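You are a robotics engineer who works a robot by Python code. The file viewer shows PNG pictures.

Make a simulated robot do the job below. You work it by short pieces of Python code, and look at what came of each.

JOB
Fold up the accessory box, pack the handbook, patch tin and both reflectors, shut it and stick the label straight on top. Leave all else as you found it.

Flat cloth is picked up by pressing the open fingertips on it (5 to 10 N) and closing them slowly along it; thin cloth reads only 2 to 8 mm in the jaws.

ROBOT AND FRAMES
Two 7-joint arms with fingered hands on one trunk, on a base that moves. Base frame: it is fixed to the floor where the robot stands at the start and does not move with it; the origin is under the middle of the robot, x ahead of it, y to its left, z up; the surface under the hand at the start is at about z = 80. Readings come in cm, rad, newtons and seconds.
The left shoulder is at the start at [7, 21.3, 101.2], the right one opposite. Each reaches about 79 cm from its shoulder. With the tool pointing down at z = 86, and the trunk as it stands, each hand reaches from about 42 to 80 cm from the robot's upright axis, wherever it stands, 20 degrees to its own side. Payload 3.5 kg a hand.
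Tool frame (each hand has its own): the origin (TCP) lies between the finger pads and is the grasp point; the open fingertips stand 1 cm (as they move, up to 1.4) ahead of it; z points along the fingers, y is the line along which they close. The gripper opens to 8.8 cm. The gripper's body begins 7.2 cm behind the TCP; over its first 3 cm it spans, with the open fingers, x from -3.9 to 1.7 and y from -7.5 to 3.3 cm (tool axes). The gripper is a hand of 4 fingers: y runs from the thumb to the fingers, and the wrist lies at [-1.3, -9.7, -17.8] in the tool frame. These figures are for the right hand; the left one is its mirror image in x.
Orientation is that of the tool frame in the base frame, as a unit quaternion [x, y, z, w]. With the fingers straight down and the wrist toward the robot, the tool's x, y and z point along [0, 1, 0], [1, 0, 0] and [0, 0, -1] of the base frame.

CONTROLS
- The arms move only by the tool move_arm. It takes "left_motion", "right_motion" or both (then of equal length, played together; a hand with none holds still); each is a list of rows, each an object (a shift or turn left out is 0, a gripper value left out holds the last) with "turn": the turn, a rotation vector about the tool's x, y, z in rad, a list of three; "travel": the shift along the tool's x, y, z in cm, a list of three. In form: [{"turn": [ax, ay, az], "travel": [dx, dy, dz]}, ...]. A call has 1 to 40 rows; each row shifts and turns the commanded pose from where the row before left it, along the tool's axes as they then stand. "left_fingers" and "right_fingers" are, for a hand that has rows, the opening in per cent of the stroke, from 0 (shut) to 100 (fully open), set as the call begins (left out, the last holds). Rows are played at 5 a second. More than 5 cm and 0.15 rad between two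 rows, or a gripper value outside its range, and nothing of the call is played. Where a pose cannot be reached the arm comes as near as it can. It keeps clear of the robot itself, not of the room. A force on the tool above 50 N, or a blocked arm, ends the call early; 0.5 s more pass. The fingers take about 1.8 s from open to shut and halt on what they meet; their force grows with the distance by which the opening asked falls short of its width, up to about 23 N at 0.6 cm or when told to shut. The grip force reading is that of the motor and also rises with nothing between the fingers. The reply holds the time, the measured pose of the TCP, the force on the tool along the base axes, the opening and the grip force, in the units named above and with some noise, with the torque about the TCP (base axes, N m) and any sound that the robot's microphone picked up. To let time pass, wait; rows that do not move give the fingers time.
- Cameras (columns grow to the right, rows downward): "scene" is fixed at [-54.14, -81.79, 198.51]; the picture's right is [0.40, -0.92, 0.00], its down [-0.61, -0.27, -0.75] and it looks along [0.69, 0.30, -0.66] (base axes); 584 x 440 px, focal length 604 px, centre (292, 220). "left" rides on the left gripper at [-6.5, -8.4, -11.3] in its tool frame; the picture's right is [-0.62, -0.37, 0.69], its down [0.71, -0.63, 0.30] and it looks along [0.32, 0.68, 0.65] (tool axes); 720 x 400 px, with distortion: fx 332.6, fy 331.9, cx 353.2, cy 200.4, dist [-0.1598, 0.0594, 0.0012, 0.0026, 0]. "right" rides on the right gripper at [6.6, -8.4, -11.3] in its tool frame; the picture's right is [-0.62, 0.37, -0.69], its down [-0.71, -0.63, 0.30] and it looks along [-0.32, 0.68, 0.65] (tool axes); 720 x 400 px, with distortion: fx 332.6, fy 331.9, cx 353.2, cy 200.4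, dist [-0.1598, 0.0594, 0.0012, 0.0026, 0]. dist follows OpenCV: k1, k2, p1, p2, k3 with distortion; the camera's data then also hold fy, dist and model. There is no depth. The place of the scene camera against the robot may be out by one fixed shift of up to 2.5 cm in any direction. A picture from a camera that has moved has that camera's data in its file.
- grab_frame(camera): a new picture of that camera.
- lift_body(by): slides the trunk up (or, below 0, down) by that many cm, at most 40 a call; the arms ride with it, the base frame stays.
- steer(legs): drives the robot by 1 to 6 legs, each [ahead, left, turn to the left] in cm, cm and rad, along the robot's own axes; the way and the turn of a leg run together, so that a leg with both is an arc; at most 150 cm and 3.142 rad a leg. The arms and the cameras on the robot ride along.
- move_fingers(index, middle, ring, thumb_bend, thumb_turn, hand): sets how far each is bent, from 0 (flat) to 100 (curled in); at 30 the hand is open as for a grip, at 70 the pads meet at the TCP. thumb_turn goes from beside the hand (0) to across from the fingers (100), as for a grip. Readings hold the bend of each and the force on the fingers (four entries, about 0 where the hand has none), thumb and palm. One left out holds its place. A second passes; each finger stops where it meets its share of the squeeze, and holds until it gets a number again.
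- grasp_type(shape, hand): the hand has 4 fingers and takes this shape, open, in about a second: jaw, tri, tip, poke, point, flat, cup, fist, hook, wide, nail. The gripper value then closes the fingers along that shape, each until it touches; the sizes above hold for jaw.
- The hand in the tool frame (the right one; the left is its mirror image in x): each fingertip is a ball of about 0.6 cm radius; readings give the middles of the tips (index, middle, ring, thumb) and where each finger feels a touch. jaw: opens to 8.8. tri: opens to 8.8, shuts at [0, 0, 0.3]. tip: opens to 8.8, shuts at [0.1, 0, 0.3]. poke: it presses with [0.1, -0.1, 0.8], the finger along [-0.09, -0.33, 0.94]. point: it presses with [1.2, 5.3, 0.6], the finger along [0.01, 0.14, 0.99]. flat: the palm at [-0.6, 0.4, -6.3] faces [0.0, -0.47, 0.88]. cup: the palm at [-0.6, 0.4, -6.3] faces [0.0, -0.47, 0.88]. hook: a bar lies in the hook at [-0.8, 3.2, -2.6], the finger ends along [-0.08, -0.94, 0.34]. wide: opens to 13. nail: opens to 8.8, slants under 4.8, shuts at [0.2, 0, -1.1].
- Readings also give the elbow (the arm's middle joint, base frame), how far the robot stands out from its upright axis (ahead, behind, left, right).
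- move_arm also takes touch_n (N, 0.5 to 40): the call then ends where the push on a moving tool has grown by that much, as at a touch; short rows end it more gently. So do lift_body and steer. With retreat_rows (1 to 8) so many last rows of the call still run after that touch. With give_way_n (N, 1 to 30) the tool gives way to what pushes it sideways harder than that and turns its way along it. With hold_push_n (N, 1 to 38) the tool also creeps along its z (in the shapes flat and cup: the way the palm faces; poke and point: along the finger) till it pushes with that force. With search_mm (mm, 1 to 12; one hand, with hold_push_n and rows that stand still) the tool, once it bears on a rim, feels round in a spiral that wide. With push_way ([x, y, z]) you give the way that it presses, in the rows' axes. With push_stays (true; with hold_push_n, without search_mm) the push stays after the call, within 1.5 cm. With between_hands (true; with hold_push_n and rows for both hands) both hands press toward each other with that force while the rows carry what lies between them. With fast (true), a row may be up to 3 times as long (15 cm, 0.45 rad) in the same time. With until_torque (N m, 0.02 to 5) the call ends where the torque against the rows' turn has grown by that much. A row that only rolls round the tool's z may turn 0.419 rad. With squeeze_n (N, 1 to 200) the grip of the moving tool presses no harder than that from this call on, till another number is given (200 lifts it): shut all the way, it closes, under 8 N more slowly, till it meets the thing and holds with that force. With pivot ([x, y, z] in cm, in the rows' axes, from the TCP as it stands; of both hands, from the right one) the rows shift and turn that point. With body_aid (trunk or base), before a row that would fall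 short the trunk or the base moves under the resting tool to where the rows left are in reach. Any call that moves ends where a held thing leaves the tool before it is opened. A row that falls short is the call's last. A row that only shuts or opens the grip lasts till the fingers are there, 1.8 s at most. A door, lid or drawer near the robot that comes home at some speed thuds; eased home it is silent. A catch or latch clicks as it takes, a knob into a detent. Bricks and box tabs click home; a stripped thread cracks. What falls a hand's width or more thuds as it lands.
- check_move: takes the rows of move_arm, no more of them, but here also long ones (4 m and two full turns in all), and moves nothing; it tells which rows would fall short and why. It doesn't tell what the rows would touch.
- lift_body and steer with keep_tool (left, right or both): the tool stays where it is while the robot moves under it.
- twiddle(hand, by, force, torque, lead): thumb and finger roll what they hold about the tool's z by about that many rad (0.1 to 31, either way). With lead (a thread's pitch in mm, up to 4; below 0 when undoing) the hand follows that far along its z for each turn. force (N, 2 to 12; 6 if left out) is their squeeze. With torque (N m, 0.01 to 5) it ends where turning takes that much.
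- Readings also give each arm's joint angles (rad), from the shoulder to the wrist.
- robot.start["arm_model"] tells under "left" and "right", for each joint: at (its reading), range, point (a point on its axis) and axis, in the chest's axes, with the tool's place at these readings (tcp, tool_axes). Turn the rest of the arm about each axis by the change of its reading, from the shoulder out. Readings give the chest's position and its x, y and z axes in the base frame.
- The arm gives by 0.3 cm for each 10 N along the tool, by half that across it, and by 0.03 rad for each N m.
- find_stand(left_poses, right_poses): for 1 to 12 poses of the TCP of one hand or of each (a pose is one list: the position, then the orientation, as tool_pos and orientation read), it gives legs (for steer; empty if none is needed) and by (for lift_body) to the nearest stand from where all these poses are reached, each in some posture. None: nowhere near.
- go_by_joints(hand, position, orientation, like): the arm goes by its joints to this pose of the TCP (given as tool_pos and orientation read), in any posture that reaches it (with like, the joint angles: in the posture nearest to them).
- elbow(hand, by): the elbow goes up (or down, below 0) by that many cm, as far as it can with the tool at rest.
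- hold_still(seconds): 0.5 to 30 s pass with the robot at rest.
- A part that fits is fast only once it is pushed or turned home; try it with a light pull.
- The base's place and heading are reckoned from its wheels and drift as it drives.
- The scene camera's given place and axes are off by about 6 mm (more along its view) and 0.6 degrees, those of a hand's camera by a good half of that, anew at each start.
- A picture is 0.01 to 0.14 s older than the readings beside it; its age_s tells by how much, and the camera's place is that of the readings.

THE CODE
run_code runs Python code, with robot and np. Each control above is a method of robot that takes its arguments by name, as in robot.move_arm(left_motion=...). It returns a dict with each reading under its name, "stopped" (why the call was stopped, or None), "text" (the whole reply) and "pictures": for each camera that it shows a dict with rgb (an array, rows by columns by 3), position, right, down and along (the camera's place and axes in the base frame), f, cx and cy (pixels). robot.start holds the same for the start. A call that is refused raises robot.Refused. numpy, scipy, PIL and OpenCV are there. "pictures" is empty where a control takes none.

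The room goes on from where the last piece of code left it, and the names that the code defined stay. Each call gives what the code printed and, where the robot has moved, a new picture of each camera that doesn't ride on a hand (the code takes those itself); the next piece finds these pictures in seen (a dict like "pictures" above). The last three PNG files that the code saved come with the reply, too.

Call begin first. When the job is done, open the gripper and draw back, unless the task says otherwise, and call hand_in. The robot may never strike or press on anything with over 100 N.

Request:
begin()

```text
The code runs in /workdir/runs/start0.
time_s: 0.0
left_tool_pos: [56.3, 1.37, 102.46]
left_orientation: [0.707, 0.707, 0.0, -0.002]
left_contact_force: [0.0, 0.5, -0.6]
left_ft_torque: [-0.02, -0.01, 0.01]
left_width: 8.77
left_finger_force: 0.2
left_shape: jaw
left_bend: [30.0, 30.0, 30.0, 30.0, 97.0]
left_finger forces: [0.0, 0.1, 0.0, 0.0, 0.0, 0.1]
left_fingertips: [[-0.47, 4.91, 0.22], [0.89, 5.0, 0.27], [2.34, 5.02, 0.0], [0.0, -4.99, 0.04]]
left_joint angles: [2.698, -0.124, 0.613, 1.429, 0.595, -0.595, 0.052]
left_elbow: [21.75, 15.71, 126.63]
right_tool_pos: [39.2, -40.35, 97.19]
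right_orientation: [0.707, 0.707, 0.001, -0.001]
right_contact_force: [-0.1, 0.9, 0.3]
right_ft_torque: [-0.01, -0.02, -0.02]
right_width: 8.74
right_finger_force: 0.1
right_shape: jaw
right_bend: [30.0, 30.0, 30.0, 30.0, 97.0]
right_finger forces: [0.0, 0.1, 0.0, 0.0, 0.0, 0.1]
right_fingertips: [[0.5, 4.94, 0.24], [-0.9, 4.94, 0.31], [-2.35, 5.05, -0.03], [0.03, -4.99, 0.12]]
right_joint angles: [2.89, -0.058, -1.065, 2.122, -0.846, -0.354, -0.45]
right_elbow: [15.63, -21.82, 129.58]
trunk travel left (down, up): [-57.5, 26.5]
robot x, y, heading: [0.0, -0.2, 0.001]
stands out: [62.6, 26.5, 27.1, 46.4]
chest position: [0.23, -0.15, 101.14]
chest axes: [[1.0, 0.0, -0.0025], [0.0, 1.0, 0.0011], [0.0025, -0.0011, 1.0]]
at 0 s; pictures: scene
```

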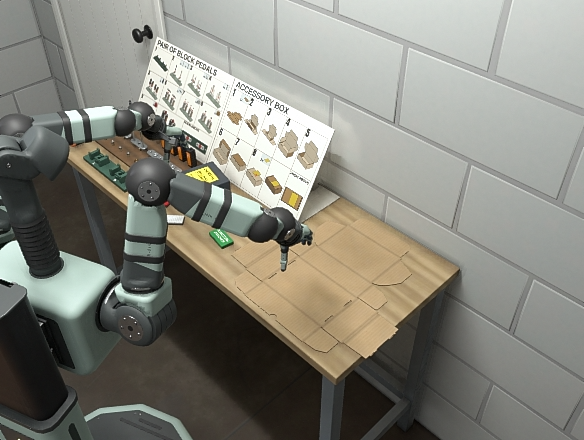

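```python
from PIL import Image
import cv2, json
print({k:v for k,v in robot.start.items() if k not in('pictures','text')})
def save(name,p,scale=1):
    im=Image.fromarray(p['rgb'] if isinstance(p,dict) else p)
    if scale!=1: im=im.resize((int(im.width*scale),int(im.height*scale)),Image.LANCZOS)
    im.save(name)
P={}
for c in ['scene','left','right']:
    r=robot.grab_frame(camera=c); P[c]=r['pictures'][c]
    print({k:v for k,v in P[c].items() if k!='rgb'})
save('scene.png',P['scene'],2.5); save('left.png',P['left'],2); save('right.png',P['right'],2)
```

```text
{'stopped': None, 'time_s': 0.0, 'left_tool_pos': [56.3, 1.37, 102.46], 'left_orientation': [0.707, 0.707, 0.0, -0.002], 'left_contact_force': [0.0, 0.5, -0.6], 'left_ft_torque': [-0.02, -0.01, 0.01], 'left_width': 8.77, 'left_finger_force': 0.2, 'left_shape': 'jaw', 'left_bend': [30.0, 30.0, 30.0, 30.0, 97.0], 'left_finger forces': [0.0, 0.1, 0.0, 0.0, 0.0, 0.1], 'left_fingertips': [[-0.47, 4.91, 0.22], [0.89, 5.0, 0.27], [2.34, 5.02, 0.0], [0.0, -4.99, 0.04]], 'left_joint angles': [2.698, -0.124, 0.613, 1.429, 0.595, -0.595, 0.052], 'left_elbow': [21.75, 15.71, 126.63], 'right_tool_pos': [39.2, -40.35, 97.19], 'right_orientation': [0.707, 0.707, 0.001, -0.001], 'right_contact_force': [-0.1, 0.9, 0.3], 'right_ft_torque': [-0.01, -0.02, -0.02], 'right_width': 8.74, 'right_finger_force': 0.1, 'right_shape': 'jaw', 'right_bend': [30.0, 30.0, 30.0, 30.0, 97.0], 'right_finger forces': [0.0, 0.1, 0.0, 0.0, 0.0, 0.1], 'right_fingertips': [[0.5, 4.94, 0.24], [-0.9, 4.94, 0.31], [-2.35, 5.05, -0.03], [0.03, -4.99, 0.12]], 'right_joint angles': [2.89, -0.058, -1.065, 2.122, -0.846, -0.354, -0.45], 'right_elbow': [15.63, -21.82, 129.58], 'trunk travel left (down, up)': [-57.5, 26.5], 'robot x, y, heading': [0.0, -0.2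, 0.001], 'stands out': [62.6, 26.5, 27.1, 46.4], 'chest position': [0.23, -0.15, 101.14], 'chest axes': [[1.0, 0.0, -0.0025], [0.0, 1.0, 0.0011], [0.0025, -0.0011, 1.0]], 'arm_model': {'left': {'at': [2.69898, -0.12462, 0.61331, 1.4303, 0.59446, -0.59551, 0.05184], 'range': [[-1.15192, 2.96706], [-0.40143, 2.56563], [-2.56563, 2.56563], [0.03491, 2.51327], [-1.46608, 1.46608], [-2.00713, 2.00713], [-3.00197, 3.00197]], 'point': [[6.75, 14.65, 0.02], [6.75, 21.4, 0.01], [10.49, 20.31, 7.96], [21.28, 16.11, 25.31], [39.08, 3.07, 21.78], [45.92, 2.86, 19.47], [49.25, 2.86, 15.09]], 'axis': [[0.0, -1.0, 0.0011], [-0.9047, 0.0005, 0.4261], [-0.4228, 0.1233, -0.8978], [0.564, 0.8113, -0.1542], [0.3192, -0.042, 0.9468], [-0.0408, -0.9987, -0.0305], [-0.6048, 0.0003, 0.7964]], 'slides': [False, False, False, False, False, False, False], 'tcp': [55.68, 1.59, 1.72], 'tool_axes': [[-0.0006, 1.0, -0.0008], [1.0, 0.0006, 0.0038], [0.0038, -0.0008, -1.0]]}, 'right': {'at': [2.89009, -0.05812, -1.06483, 2.12284, -0.84579, -0.35395, -0.45082], 'range': [[-1.15192, 2.96706], [-0.40143, 2.56563], [-2.56563, 2.56563], [0.03491, 2.51327], [-1.46608, 1.46608], [-2.00713, 2.00713], [-3.00197, 3.00197]], 'point': [[6.75, -14.43, 0.05], [6.75, -21.18, 0.06], [8.93, -20.65, 8.62], [15.4, -21.96, 28.41], [22.98, -40.3, 18.13], [28.88, -41.4, 14.1], [32.21, -41.4, 9.72]], 'axis': [[0.0, -1.0, 0.0011], [0.9692, -0.0003, -0.2464], [0.246, 0.0591, 0.9675], [0.8408, 0.4835, -0.2433], [-0.4623, 0.4077, -0.7874], [-0.3468, -0.9004, -0.2625], [0.6052, -0.001, -0.7961]], 'slides': [False, False, False, False, False, False, False], 'tcp': [38.64, -40.16, -3.64], 'tool_axes': [[-0.0001, 1.0, -0.0013], [1.0, 0.0001, 0.0042], [0.0042, -0.0013, -1.0]]}}}
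{'position': array([-54.14, -81.79, 198.51]), 'right': array([ 0.4006, -0.9163,  0.    ]), 'down': array([-0.6074, -0.2656, -0.7487]), 'along': array([ 0.686 ,  0.2999, -0.663 ]), 'f': 604.4, 'cx': 292.0, 'cy': 220.0, 'age_s': 0.021}
{'position': array([ 47.74,  -5.25, 113.84]), 'right': array([-0.3686, -0.6186, -0.6938]), 'down': array([-0.6309,  0.7147, -0.302 ]), 'along': array([ 0.6827,  0.3264, -0.6537]), 'f': 332.6, 'cx': 353.2, 'cy': 200.4, 'fy': 331.9, 'dist': array([-0.1598,  0.0594,  0.0012,  0.0026,  0.    ]), 'model': 'radial', 'age_s': 0.041}
{'position': array([ 30.74, -33.81, 108.55]), 'right': array([ 0.3691, -0.6193,  0.693 ]), 'down': array([-0.6297, -0.7151, -0.3035]), 'along': array([ 0.6835, -0.3244, -0.6539]), 'f': 332.6, 'cx': 353.2, 'cy': 200.4, 'fy': 331.9, 'dist': array([-0.1598,  0.0594,  0.0012,  0.0026,  0.    ]), 'model': 'radial', 'age_s': 0.033}
at 0 s; pictures: scene.png, left.png, right.png
```

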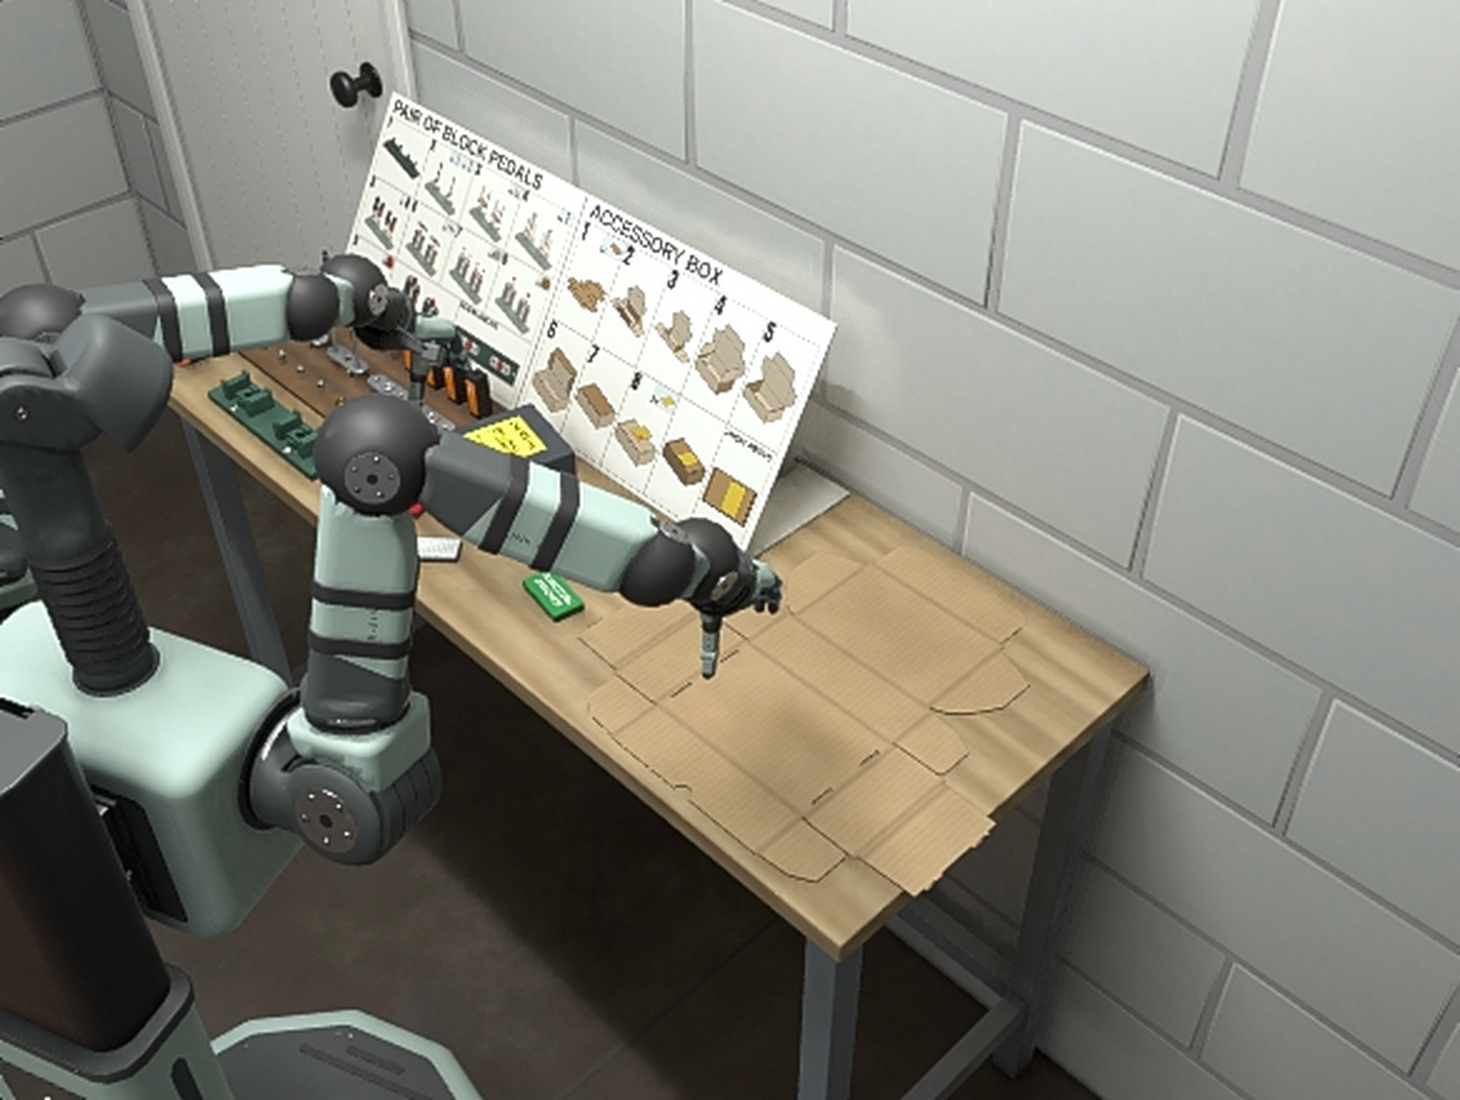

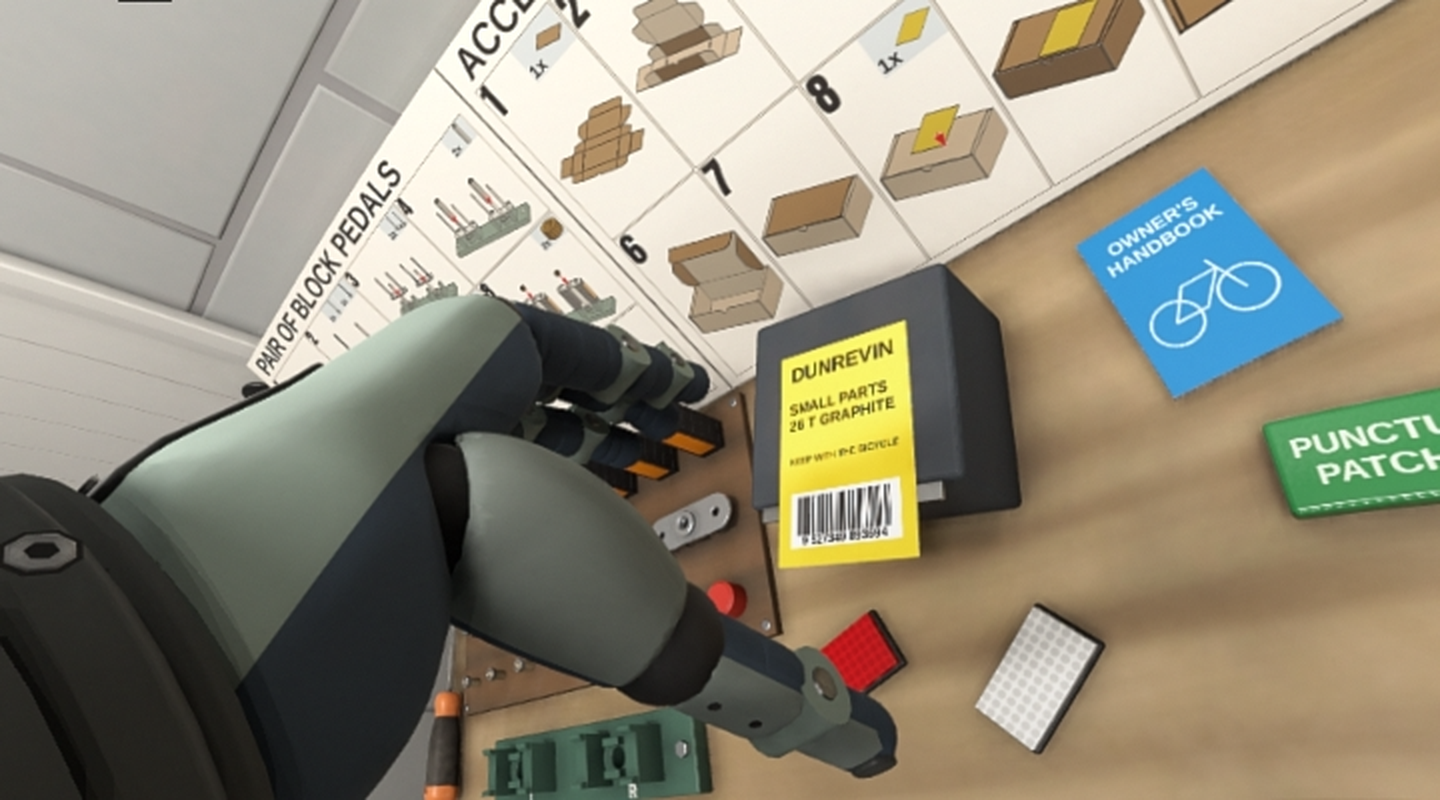

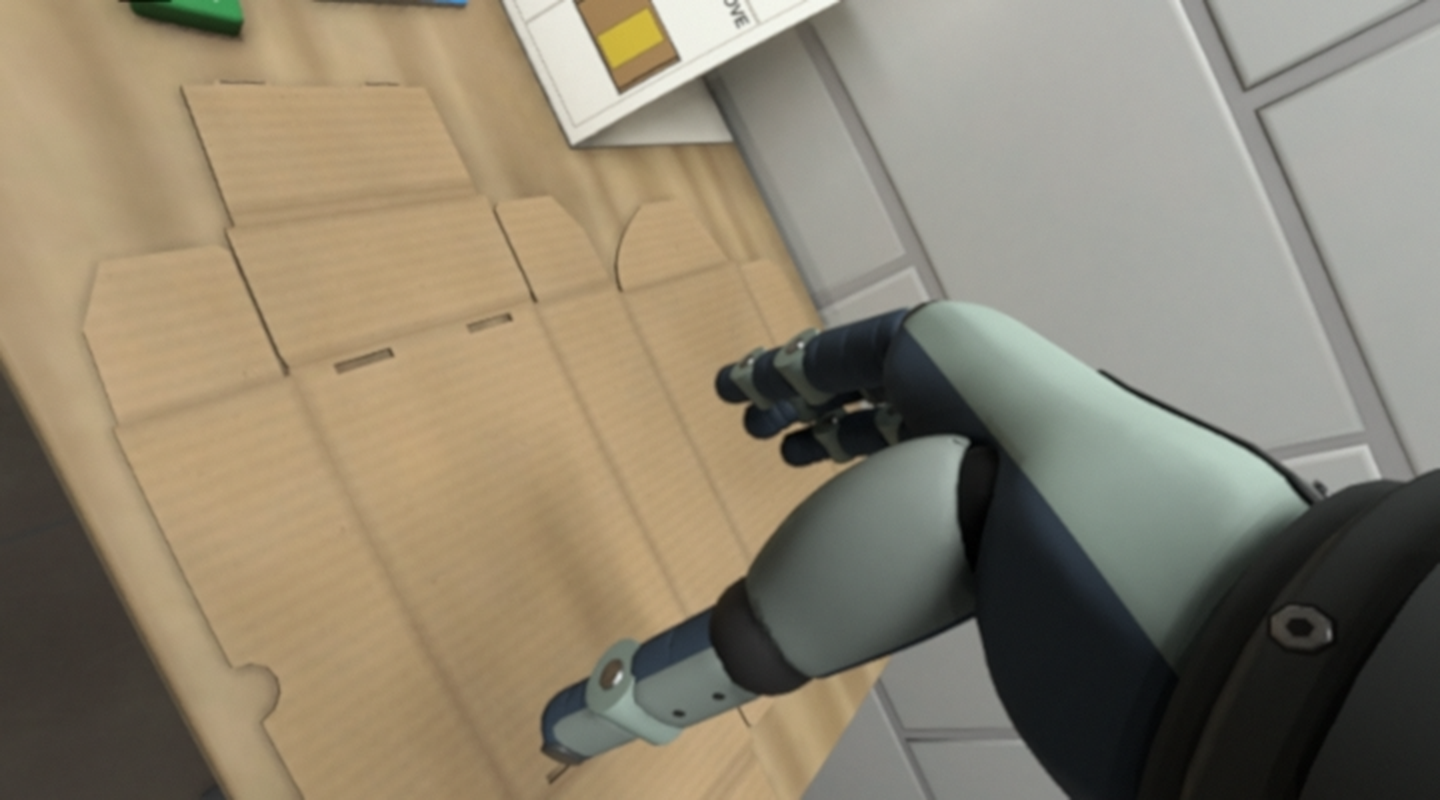

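```python
import time
from scipy.spatial.transform import Rotation as Rot
np.set_printoptions(precision=2,suppress=True,linewidth=150)
S=dict(robot.start)
def upd(r):
    global S
    for k,v in r.items():
        if k not in('pictures',): S[k]=v
    return r
def pose(h):
    return np.array(S[h+'_tool_pos'],float),Rot.from_quat(S[h+'_orientation']).as_matrix()
def proj(p,X):
    X=np.atleast_2d(np.array(X,float))-p['position']
    z=X@p['along']; x=X@p['right']/z; y=X@p['down']/z
    if 'dist' in p:
        k1,k2,p1,p2,k3=p['dist']; r2=x*x+y*y
        f=1+k1*r2+k2*r2*r2+k3*r2**3
        x,y=x*f+2*p1*x*y+p2*(r2+2*x*x), y*f+p1*(r2+2*y*y)+2*p2*x*y
        bad=(r2>2.6)|(z<=0.1)
    else: bad=z<=0.1
    u=p['f']*x+p['cx']; v=p.get('fy',p['f'])*y+p['cy']
    u=np.where(bad,-1e4,u); v=np.where(bad,-1e4,v)
    return np.stack([u,v],-1)
def ray(p,u,v):
    if 'dist' in p:
        K=np.array([[p['f'],0,p['cx']],[0,p['fy'],p['cy']],[0,0,1]])
        x,y=cv2.undistortPointsIter(np.array([[[u,v]]],float),K,np.array(p['dist']),None,None,(cv2.TERM_CRITERIA_COUNT|cv2.TERM_CRITERIA_EPS,60,1e-8))[0,0]
    else: x,y=(u-p['cx'])/p['f'],(v-p['cy'])/p['f']
    d=p['along']+x*p['right']+y*p['down']; return d/np.linalg.norm(d)
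def onz(p,u,v,z):
    d=ray(p,u,v); return p['position']+d*(z-p['position'][2])/d[2]
def tri(obs):
    A=np.zeros((3,3));b=np.zeros(3)
    for p,u,v in obs:
        d=ray(p,u,v);M=np.eye(3)-np.outer(d,d);A+=M;b+=M@p['position']
    X=np.linalg.solve(A,b)
    return X,[float(np.linalg.norm(proj(p,X)[0]-[u,v])) for p,u,v in obs]
def topview(p,z,x0,x1,y0,y1,s=15,grid=5):
    # picture: up=+x, left=+y
    H=int((x1-x0)*s);W=int((y1-y0)*s)
    xs=x1-(np.arange(H)+.5)/s; ys=y1-(np.arange(W)+.5)/s
    XX,YY=np.meshgrid(xs,ys,indexing='ij')
    uv=proj(p,np.stack([XX.ravel(),YY.ravel(),np.full(XX.size,z)],1)).astype(np.float32)
    im=cv2.remap(p['rgb'],uv[:,0].reshape(H,W),uv[:,1].reshape(H,W),cv2.INTER_CUBIC).copy()
    if grid:
        for x in np.arange(np.ceil(x0/grid)*grid,x1,grid):
            r=int((x1-x)*s); cv2.putText(im,'%g'%x,(0,r),0,0.45,(255,0,0),1)
            for y in np.arange(np.ceil(y0/grid)*grid,y1,grid):
                c=int((y1-y)*s); cv2.drawMarker(im,(c,r),(0,0,255),cv2.MARKER_CROSS,7,1)
        for y in np.arange(np.ceil(y0/grid)*grid,y1,grid):
            c=int((y1-y)*s); cv2.putText(im,'%g'%y,(c-8,12),0,0.45,(255,0,0),1)
    return im
def grab(c):
    r=robot.grab_frame(camera=c); return r['pictures'][c]
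save('a.png',topview(P['scene'],80,20,95,-85,25,12))
save('b.png',topview(P['right'],80,20,95,-85,25,12))
save('c.png',topview(P['left'],80,20,95,-85,25,12))
```

```text
at 0 s; pictures: a.png, b.png, c.png
```

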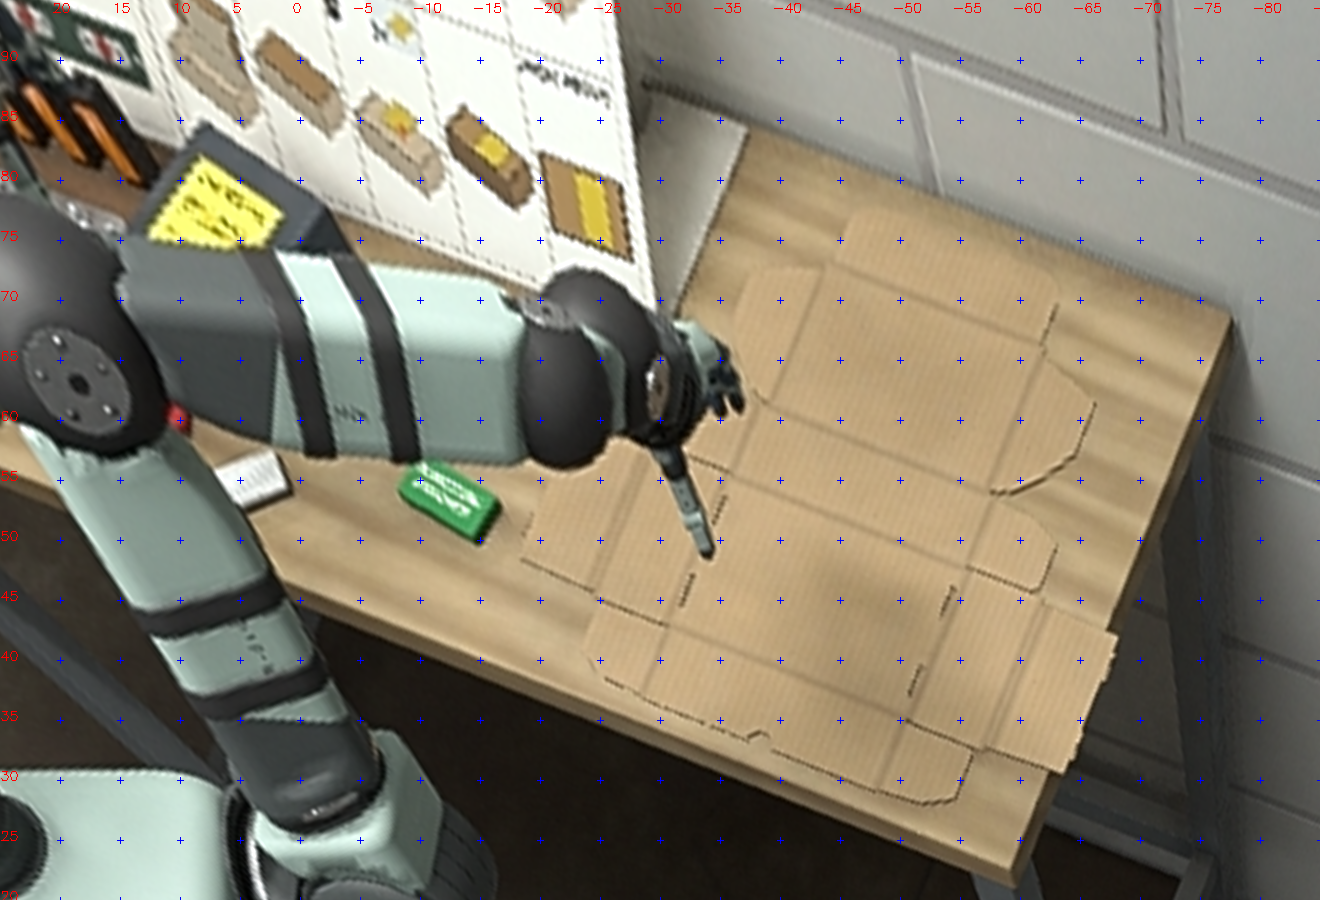

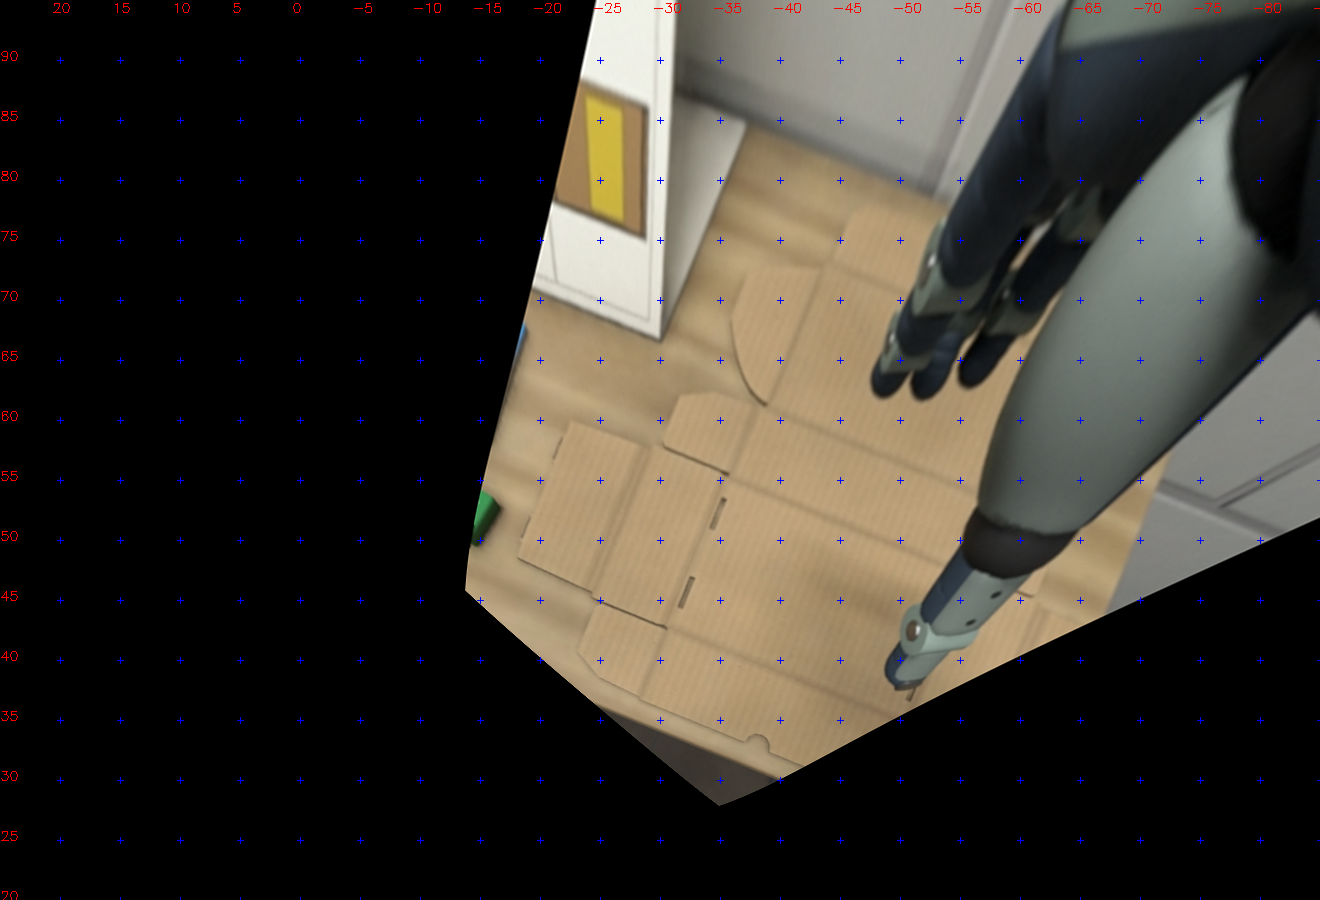

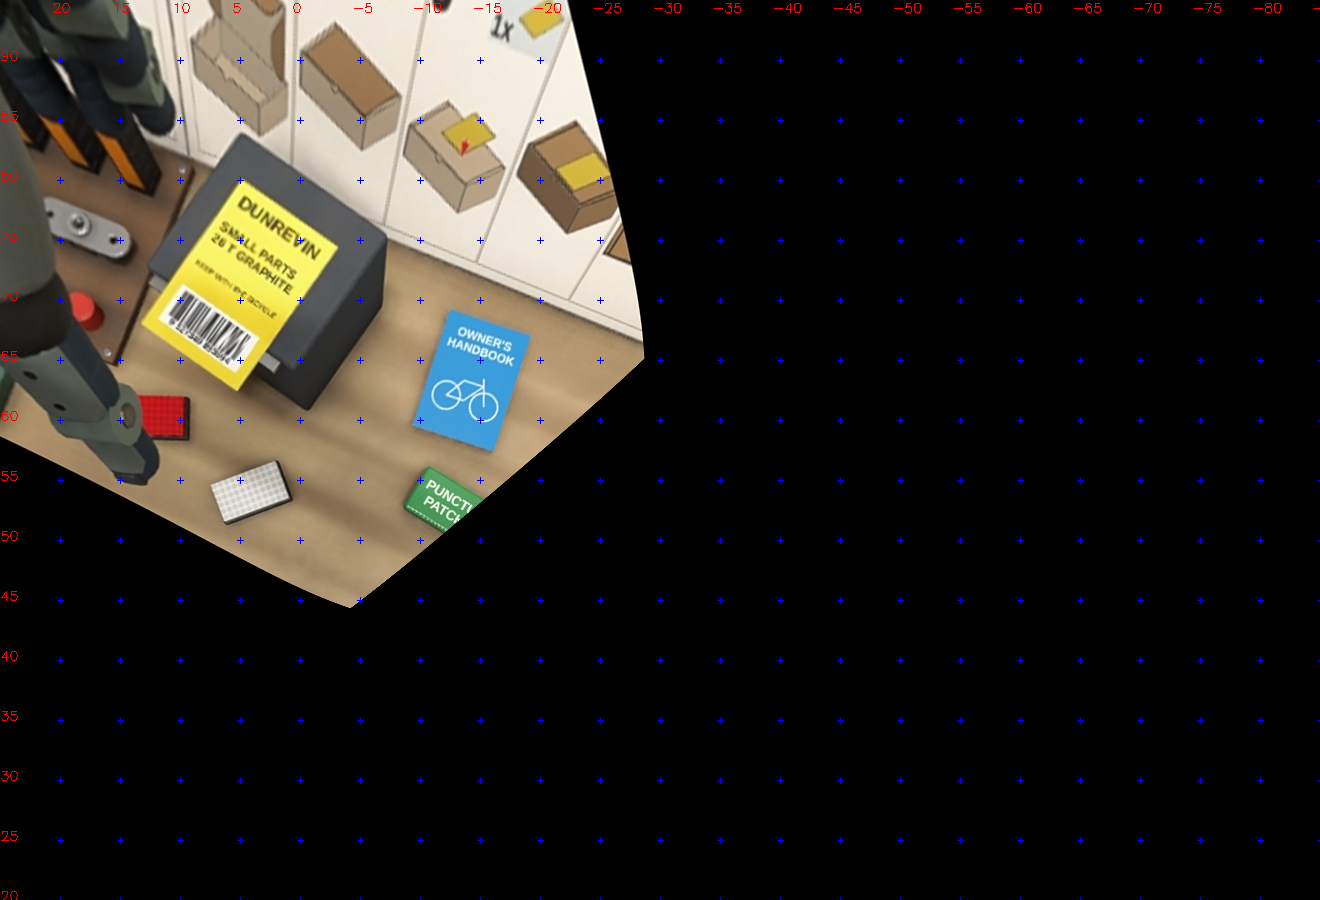

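```python
def Rz(a): return Rot.from_euler('z',a,degrees=True).as_matrix()
def Ry(a): return Rot.from_euler('y',a,degrees=True).as_matrix()
def Rx(a): return Rot.from_euler('x',a,degrees=True).as_matrix()
RD=np.array([[0,1,0],[1,0,0],[0,0,-1.]]).T
def interp(p0,R0,p1,R1,step=3.,astep=0.12,n=None):
    rv=Rot.from_matrix(R0.T@R1).as_rotvec()
    if n is None: n=max(1,int(np.ceil(max(np.linalg.norm(p1-p0)/step,np.linalg.norm(rv)/astep))))
    return [(p0+(p1-p0)*i/n,R0@Rot.from_rotvec(rv*i/n).as_matrix()) for i in range(1,n+1)]
def torows(p,R,poses):
    rows=[]
    for q,Q in poses:
        rows.append({'turn':[float(a) for a in Rot.from_matrix(R.T@Q).as_rotvec()],'travel':[float(a) for a in R.T@(q-p)]})
        p,R=q,Q
    return rows
def dense(p,R,wps,step,astep):
    out=[]
    for q,Q in wps:
        q=np.array(q,float); Q=R if Q is None else Q
        out+=interp(p,R,q,Q,step,astep); p,R=q,Q
    return out
def show(hs=('left','right')):
    for h in hs:
        p,R=pose(h)
        print(' ',h,'p',p,'F',S[h+'_contact_force'],'w',S[h+'_width'],'ff',S[h+'_finger forces'],'j',np.array(S[h+'_joint angles']))
def mv(h,wps,step=3.,astep=0.12,fingers=None,quiet=False,**kw):
    p,R=pose(h)
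    rows=torows(p,R,dense(p,R,wps,step,astep))
    for i in range(0,len(rows),40):
        a={h+'_motion':rows[i:i+40]}
        if fingers is not None: a[h+'_fingers']=fingers
        r=upd(robot.move_arm(**a,**kw))
        if r['stopped']: print('STOP',r['stopped']); break
    if not quiet: show([h])
    return r
def chk(h,wps):
    p,R=pose(h)
    rows=torows(p,R,dense(p,R,wps,1000,3))
    r=robot.check_move(**{h+'_motion':rows}); return r['text']
wp=[([52,-3,112],Rz(-35)@Ry(-15)@RD)]
print(chk('left',wp))
```

```text
every row is in reach
left fingertips at the last pose, as now bent (base frame): [[55.4, -6.0, 113.3], [56.3, -5.0, 113.2], [57.0, -3.8, 113.5], [47.8, -0.1, 110.8]]
at 0 s; pictures: scene
```

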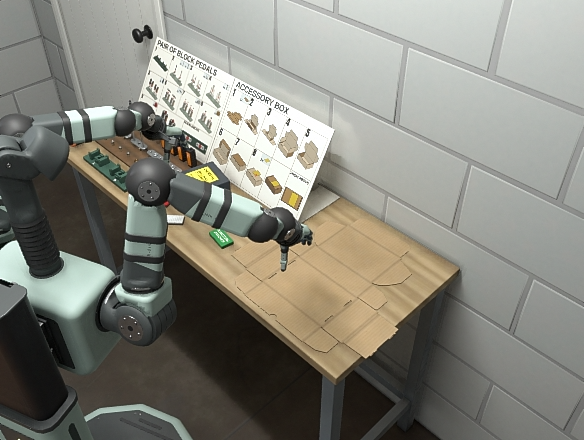

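```python
wp=[([60,-2,106],Rz(-25)@Ry(-15)@RD)]
r=mv('left',wp); print(r['text'])
L1=grab('left'); save('a.png',L1,2)
```

```text
left p [ 59.77  -1.84 106.11] F [0.1, 0.8, 0.1] w 8.77 ff [0.0, 0.0, 0.0, 0.0, 0.0, 0.0] j [ 2.67  0.02  0.62  1.45  0.28 -0.34 -0.24]
time_s: 2.1
left_tool_pos: [59.77, -1.84, 106.11]
left_orientation: [0.835, 0.535, 0.069, 0.11]
left_contact_force: [0.1, 0.8, 0.1]
left_ft_torque: [-0.02, 0.0, -0.01]
left_width: 8.77
left_finger_force: 0.1
left_shape: jaw
left_bend: [30.0, 30.0, 30.0, 30.0, 97.0]
left_finger forces: [0.0, 0.0, 0.0, 0.0, 0.0, 0.0]
left_fingertips: [[-0.47, 4.91, 0.22], [0.89, 5.0, 0.27], [2.34, 5.02, 0.0], [0.0, -4.99, 0.04]]
left_joint angles: [2.665, 0.016, 0.616, 1.454, 0.283, -0.337, -0.244]
left_elbow: [22.45, 20.21, 126.36]
right_tool_pos: [39.18, -40.34, 97.19]
right_orientation: [0.707, 0.707, 0.0, -0.001]
right_contact_force: [-0.3, -0.5, -0.5]
right_ft_torque: [0.01, 0.01, 0.0]
right_width: 8.74
right_finger_force: 0.1
right_shape: jaw
right_bend: [30.0, 30.0, 30.0, 30.0, 97.0]
right_finger forces: [0.0, 0.0, 0.0, 0.0, 0.1, 0.0]
right_fingertips: [[0.5, 4.94, 0.24], [-0.9, 4.94, 0.31], [-2.35, 5.05, -0.03], [0.03, -4.99, 0.12]]
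right_joint angles: [2.89, -0.058, -1.065, 2.122, -0.846, -0.356, -0.45]
right_elbow: [15.63, -21.82, 129.58]
left joints allow a turn about the tool's z of: [1.396, -0.698]
trunk travel left (down, up): [-57.5, 26.5]
robot x, y, heading: [0.0, -0.2, 0.001]
stands out: [66.0, 26.5, 27.6, 46.4]
chest position: [0.23, -0.14, 101.14]
chest axes: [[1.0, 0.0, -0.0025], [0.0, 1.0, 0.0009], [0.0025, -0.0009, 1.0]]
at 2 s; pictures: scene, a.png
```

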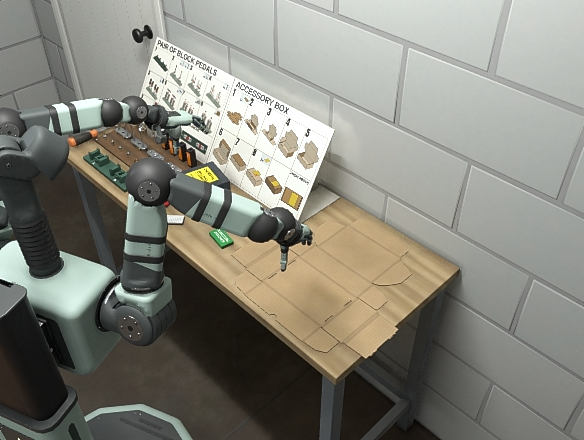

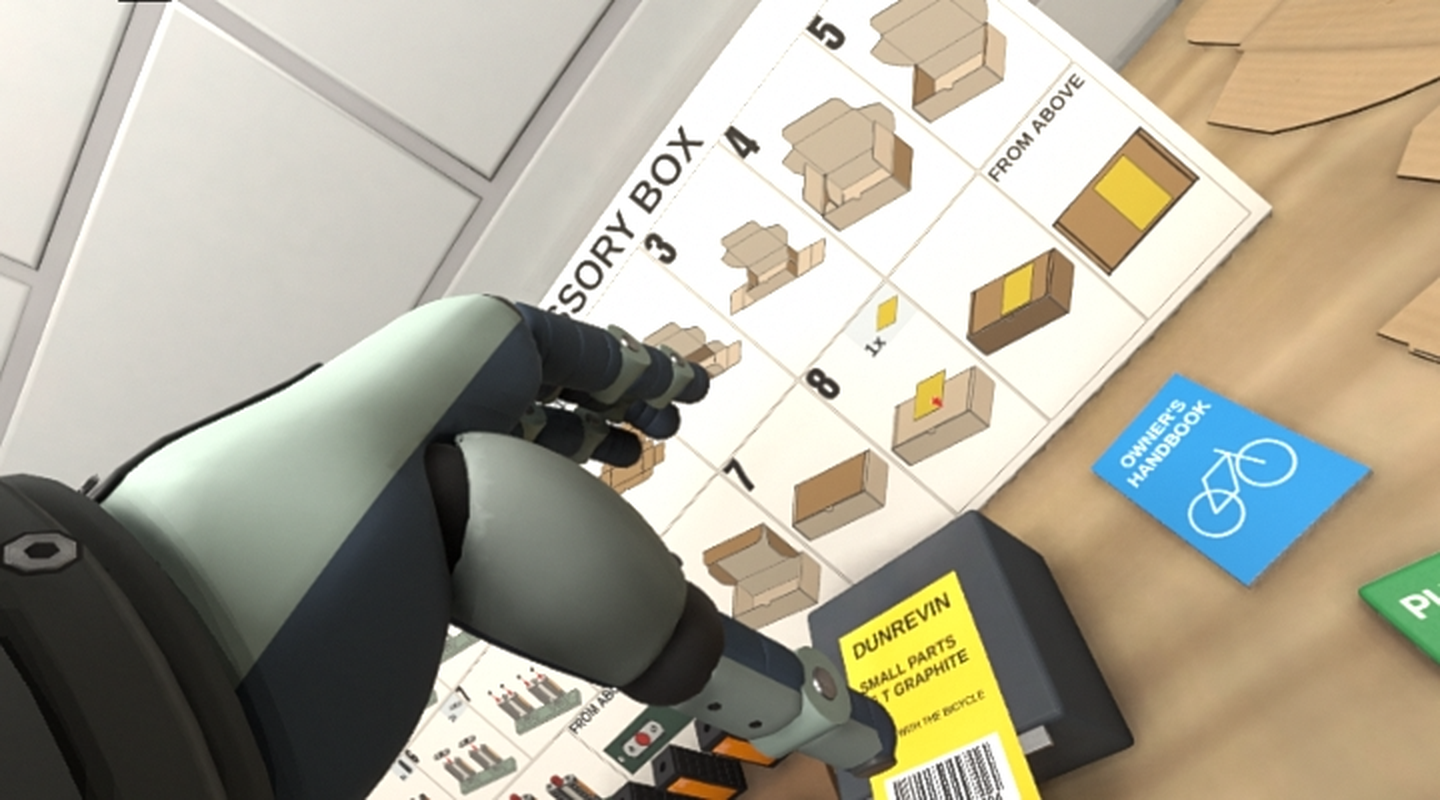

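```python
X5,e=tri([(P['scene'],770/2.5,331/2.5),(L1,826/2,33/2)]);print(X5,e)
X8,e=tri([(P['scene'],637/2.5,381/2.5),(L1,822/2,384/2),(P['left'],822/2,95/2)]);print(X8,e)
Xc,e=tri([(L1,1272/2,208/2),(P['right'],573/2,147/2)]);print(Xc,e)
n=np.cross(X8-Xc,X5-Xc);n/=np.linalg.norm(n);print(n)
def planeview(p,O,ex,ey,w,h,s):
    W=int(w*s);H=int(h*s)
    a,b=np.meshgrid((np.arange(W)+.5)/s,(np.arange(H)+.5)/s)
    X=O+a.reshape(-1,1)*ex+b.reshape(-1,1)*ey
    uv=proj(p,X).astype(np.float32)
    return cv2.remap(p['rgb'],uv[:,0].reshape(H,W),uv[:,1].reshape(H,W),cv2.INTER_CUBIC).copy()
bx=np.cross([0,0,1],n);bx/=np.linalg.norm(bx)
if bx[1]>0: bx=-bx
bu=np.cross(n,bx); bu*=np.sign(bu[2]); print(bx,bu)
save('a.png',planeview(L1,Xc-bx*44+bu*33,bx,-bu,46,35,32))
r=mv('left',[([66,-2,106],Rz(-10)@Ry(-20)@RD)])
L2=grab('left'); save('b.png',planeview(L2,Xc-bx*44+bu*33,bx,-bu,46,35,32))
```

```text
[ 81.27 -27.59 102.66] [0.5286195979165677, 1.1646684061867087]
[81.6  -9.92 90.56] [0.36872561508233054, 0.22890935799892423, 0.6329901200204876]
[ 65.77 -30.12  80.48] [2.5473130930085923, 2.203809326870502]
[ 0.78 -0.36 -0.51]
[-0.42 -0.91  0.  ] [ 0.46 -0.21  0.86]
  left p [ 66.06  -2.04 106.21] F [0.2, -0.1, 0.3] w 8.77 ff [0.0, 0.1, 0.0, 0.1, 0.0, 0.0] j [ 2.54 -0.15  0.56  1.2   0.43 -0.29 -0.1 ]
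at 3 s; pictures: scene, a.png, b.png
```

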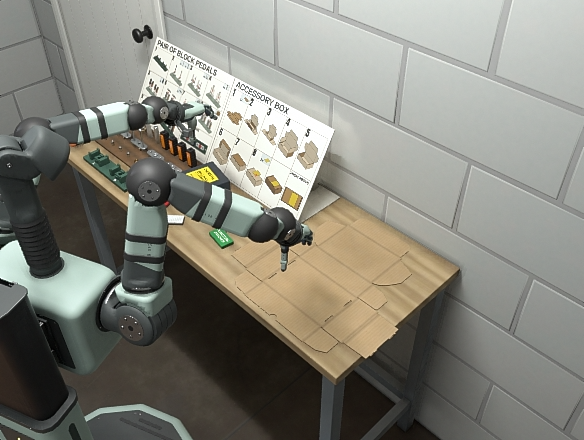

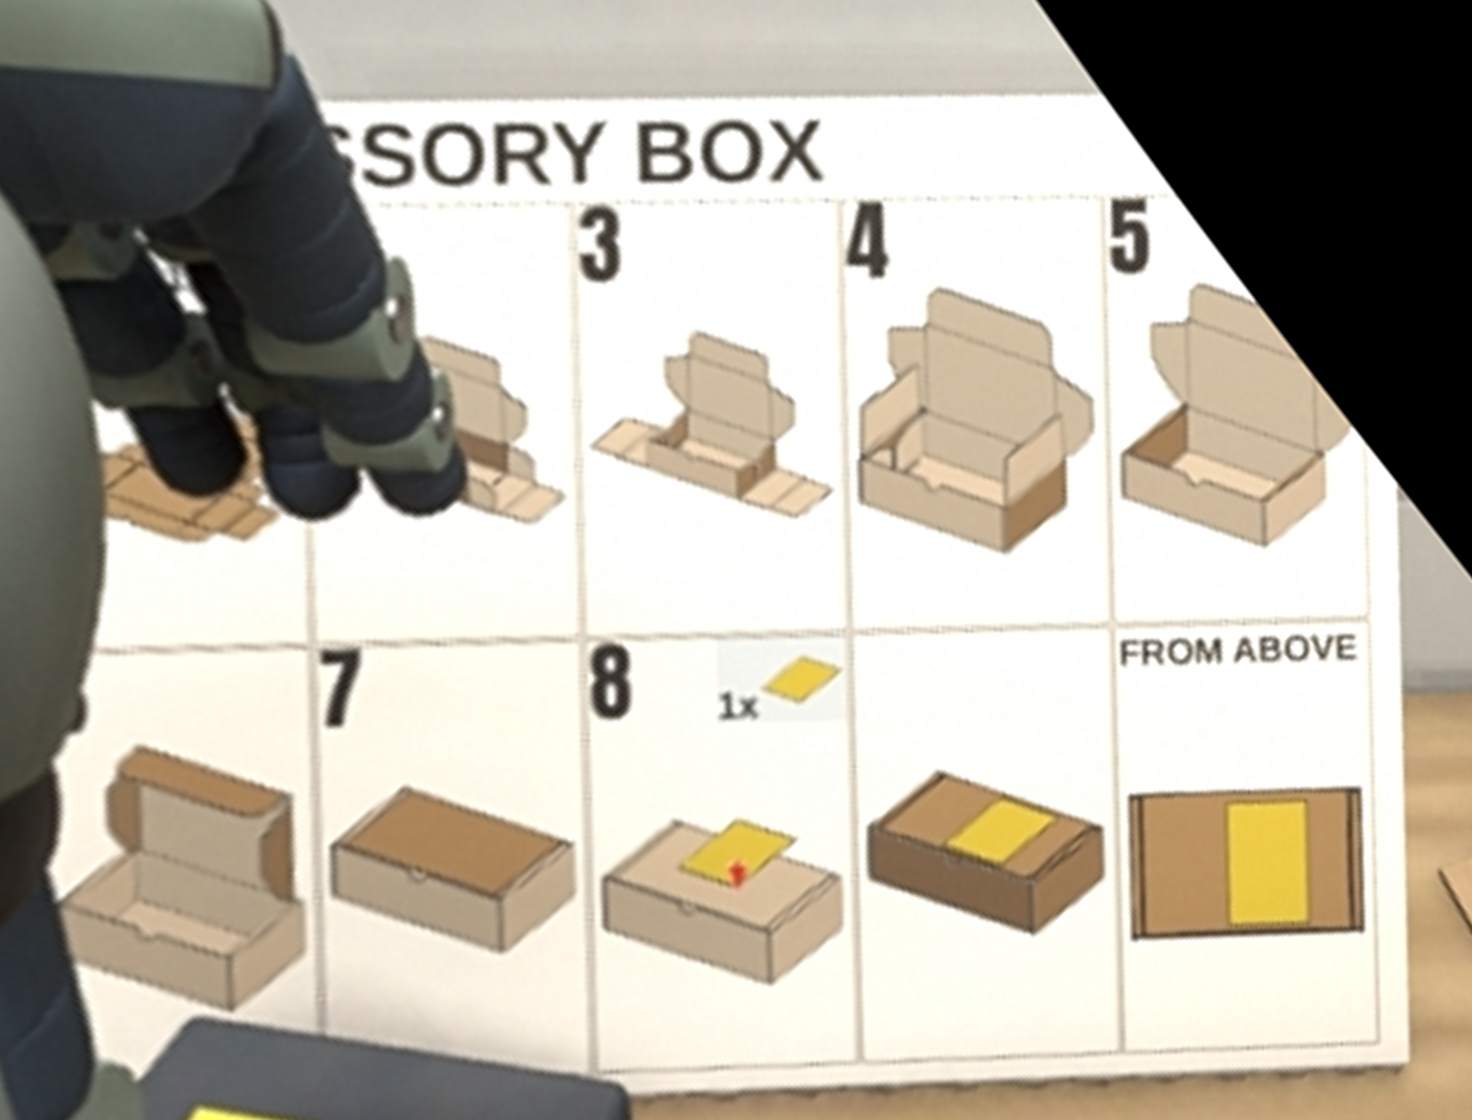

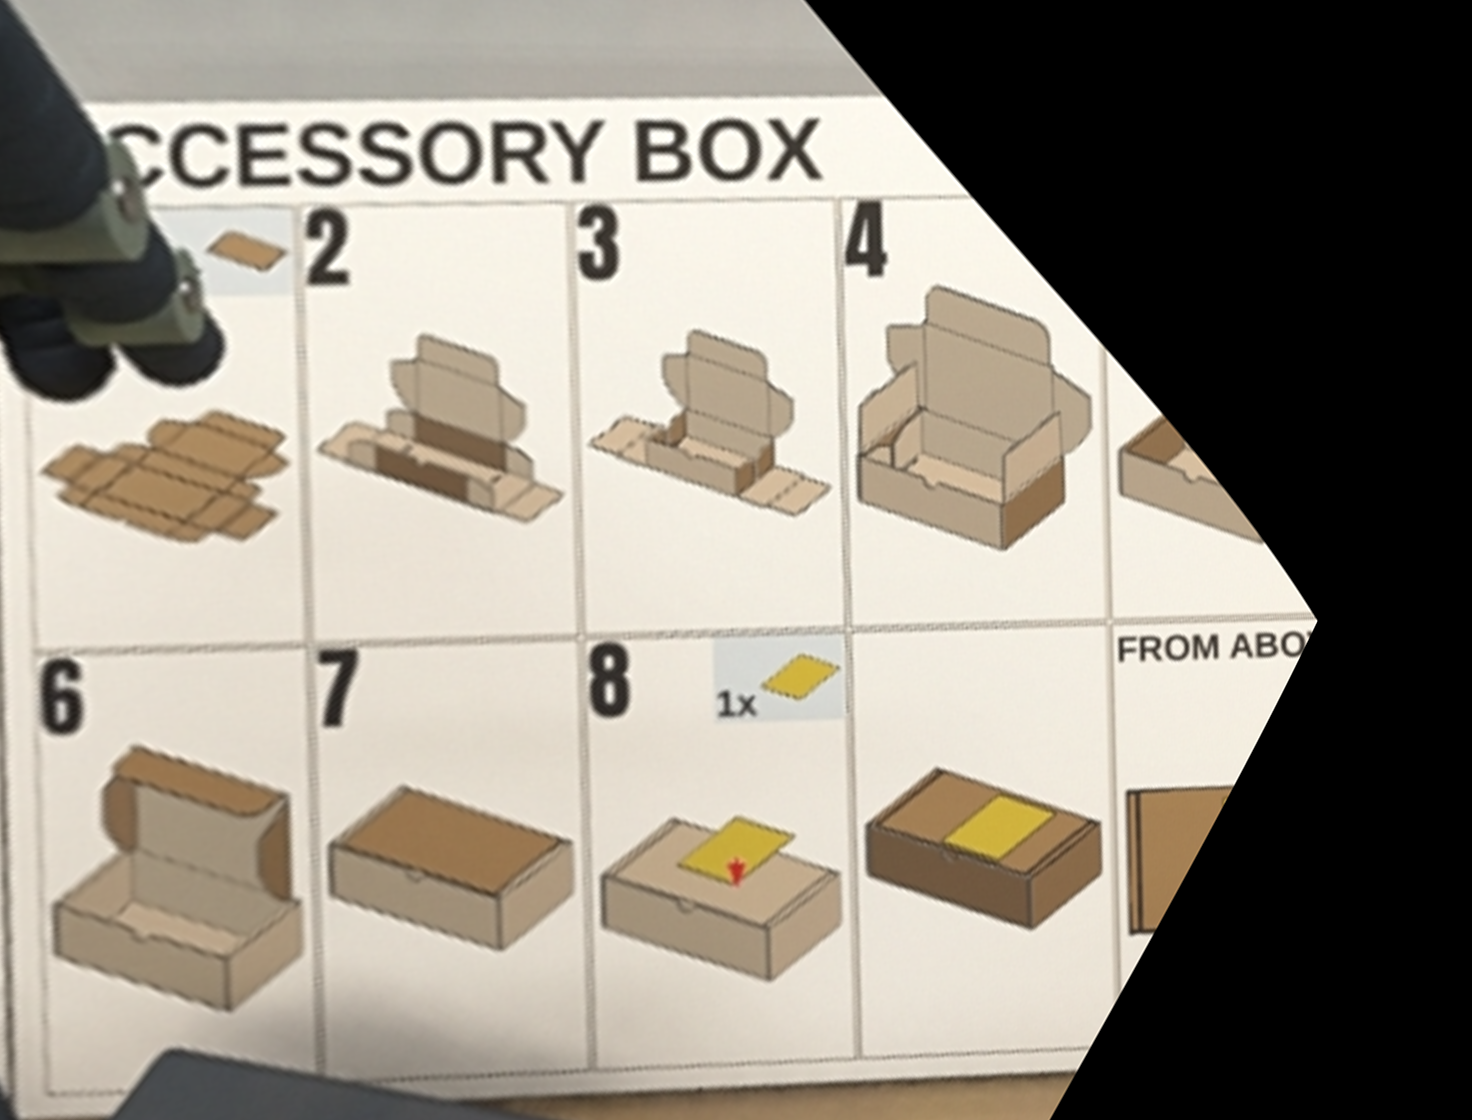

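```python
P0=dict(P)
r=mv('left',[([45,12,100],RD)])
r=upd(robot.lift_body(by=18)); show()
r=mv('right',[([42,-25,112],RD)])
r=upd(robot.steer(legs=[[0,0,-0.367]])); print(r['stopped'],S['robot x, y, heading'])
r=upd(robot.steer(legs=[[3,-24,0]])); print(r['stopped'],S['robot x, y, heading']); show()
save('a.png',grab('left'),2); save('b.png',grab('right'),2)
```

```text
left p [44.73 12.19 99.89] F [0.0, 0.7, -0.1] w 8.77 ff [0.0, 0.0, 0.1, 0.0, 0.0, 0.1] j [ 2.88  0.4   0.83  2.11  0.9  -0.3   0.02]
  left p [ 44.83  12.15 117.76] F [0.5, 0.4, 0.5] w 8.77 ff [0.0, 0.0, 0.0, 0.0, 0.1, 0.1] j [ 2.87  0.41  0.85  2.11  0.92 -0.3   0.01]
  right p [ 39.2  -40.34 115.17] F [0.5, -0.8, -0.4] w 8.74 ff [0.0, 0.0, 0.0, 0.1, 0.0, 0.0] j [ 2.89 -0.06 -1.06  2.12 -0.84 -0.36 -0.45]
  right p [ 41.05 -28.23 112.72] F [0.1, -1.1, 0.3] w 8.74 ff [0.0, 0.0, 0.0, 0.0, 0.0, 0.1] j [ 2.93 -0.35 -0.76  2.35 -0.77 -0.16 -0.21]
None [0.19, -0.01, -0.365]
None [-6.0, -23.9, -0.36]
  left p [ 40.33 -28.29 117.89] F [0.4, 0.2, -0.2] w 8.77 ff [0.0, 0.0, 0.1, 0.0, 0.1, 0.0] j [ 2.87  0.41  0.85  2.11  0.92 -0.3   0.01]
  right p [ 22.53 -64.76 112.92] F [-0.8, 0.7, 0.3] w 8.74 ff [0.0, 0.0, 0.0, 0.1, 0.1, 0.0] j [ 2.93 -0.35 -0.76  2.35 -0.77 -0.17 -0.21]
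at 14 s; pictures: scene, a.png, b.png
```

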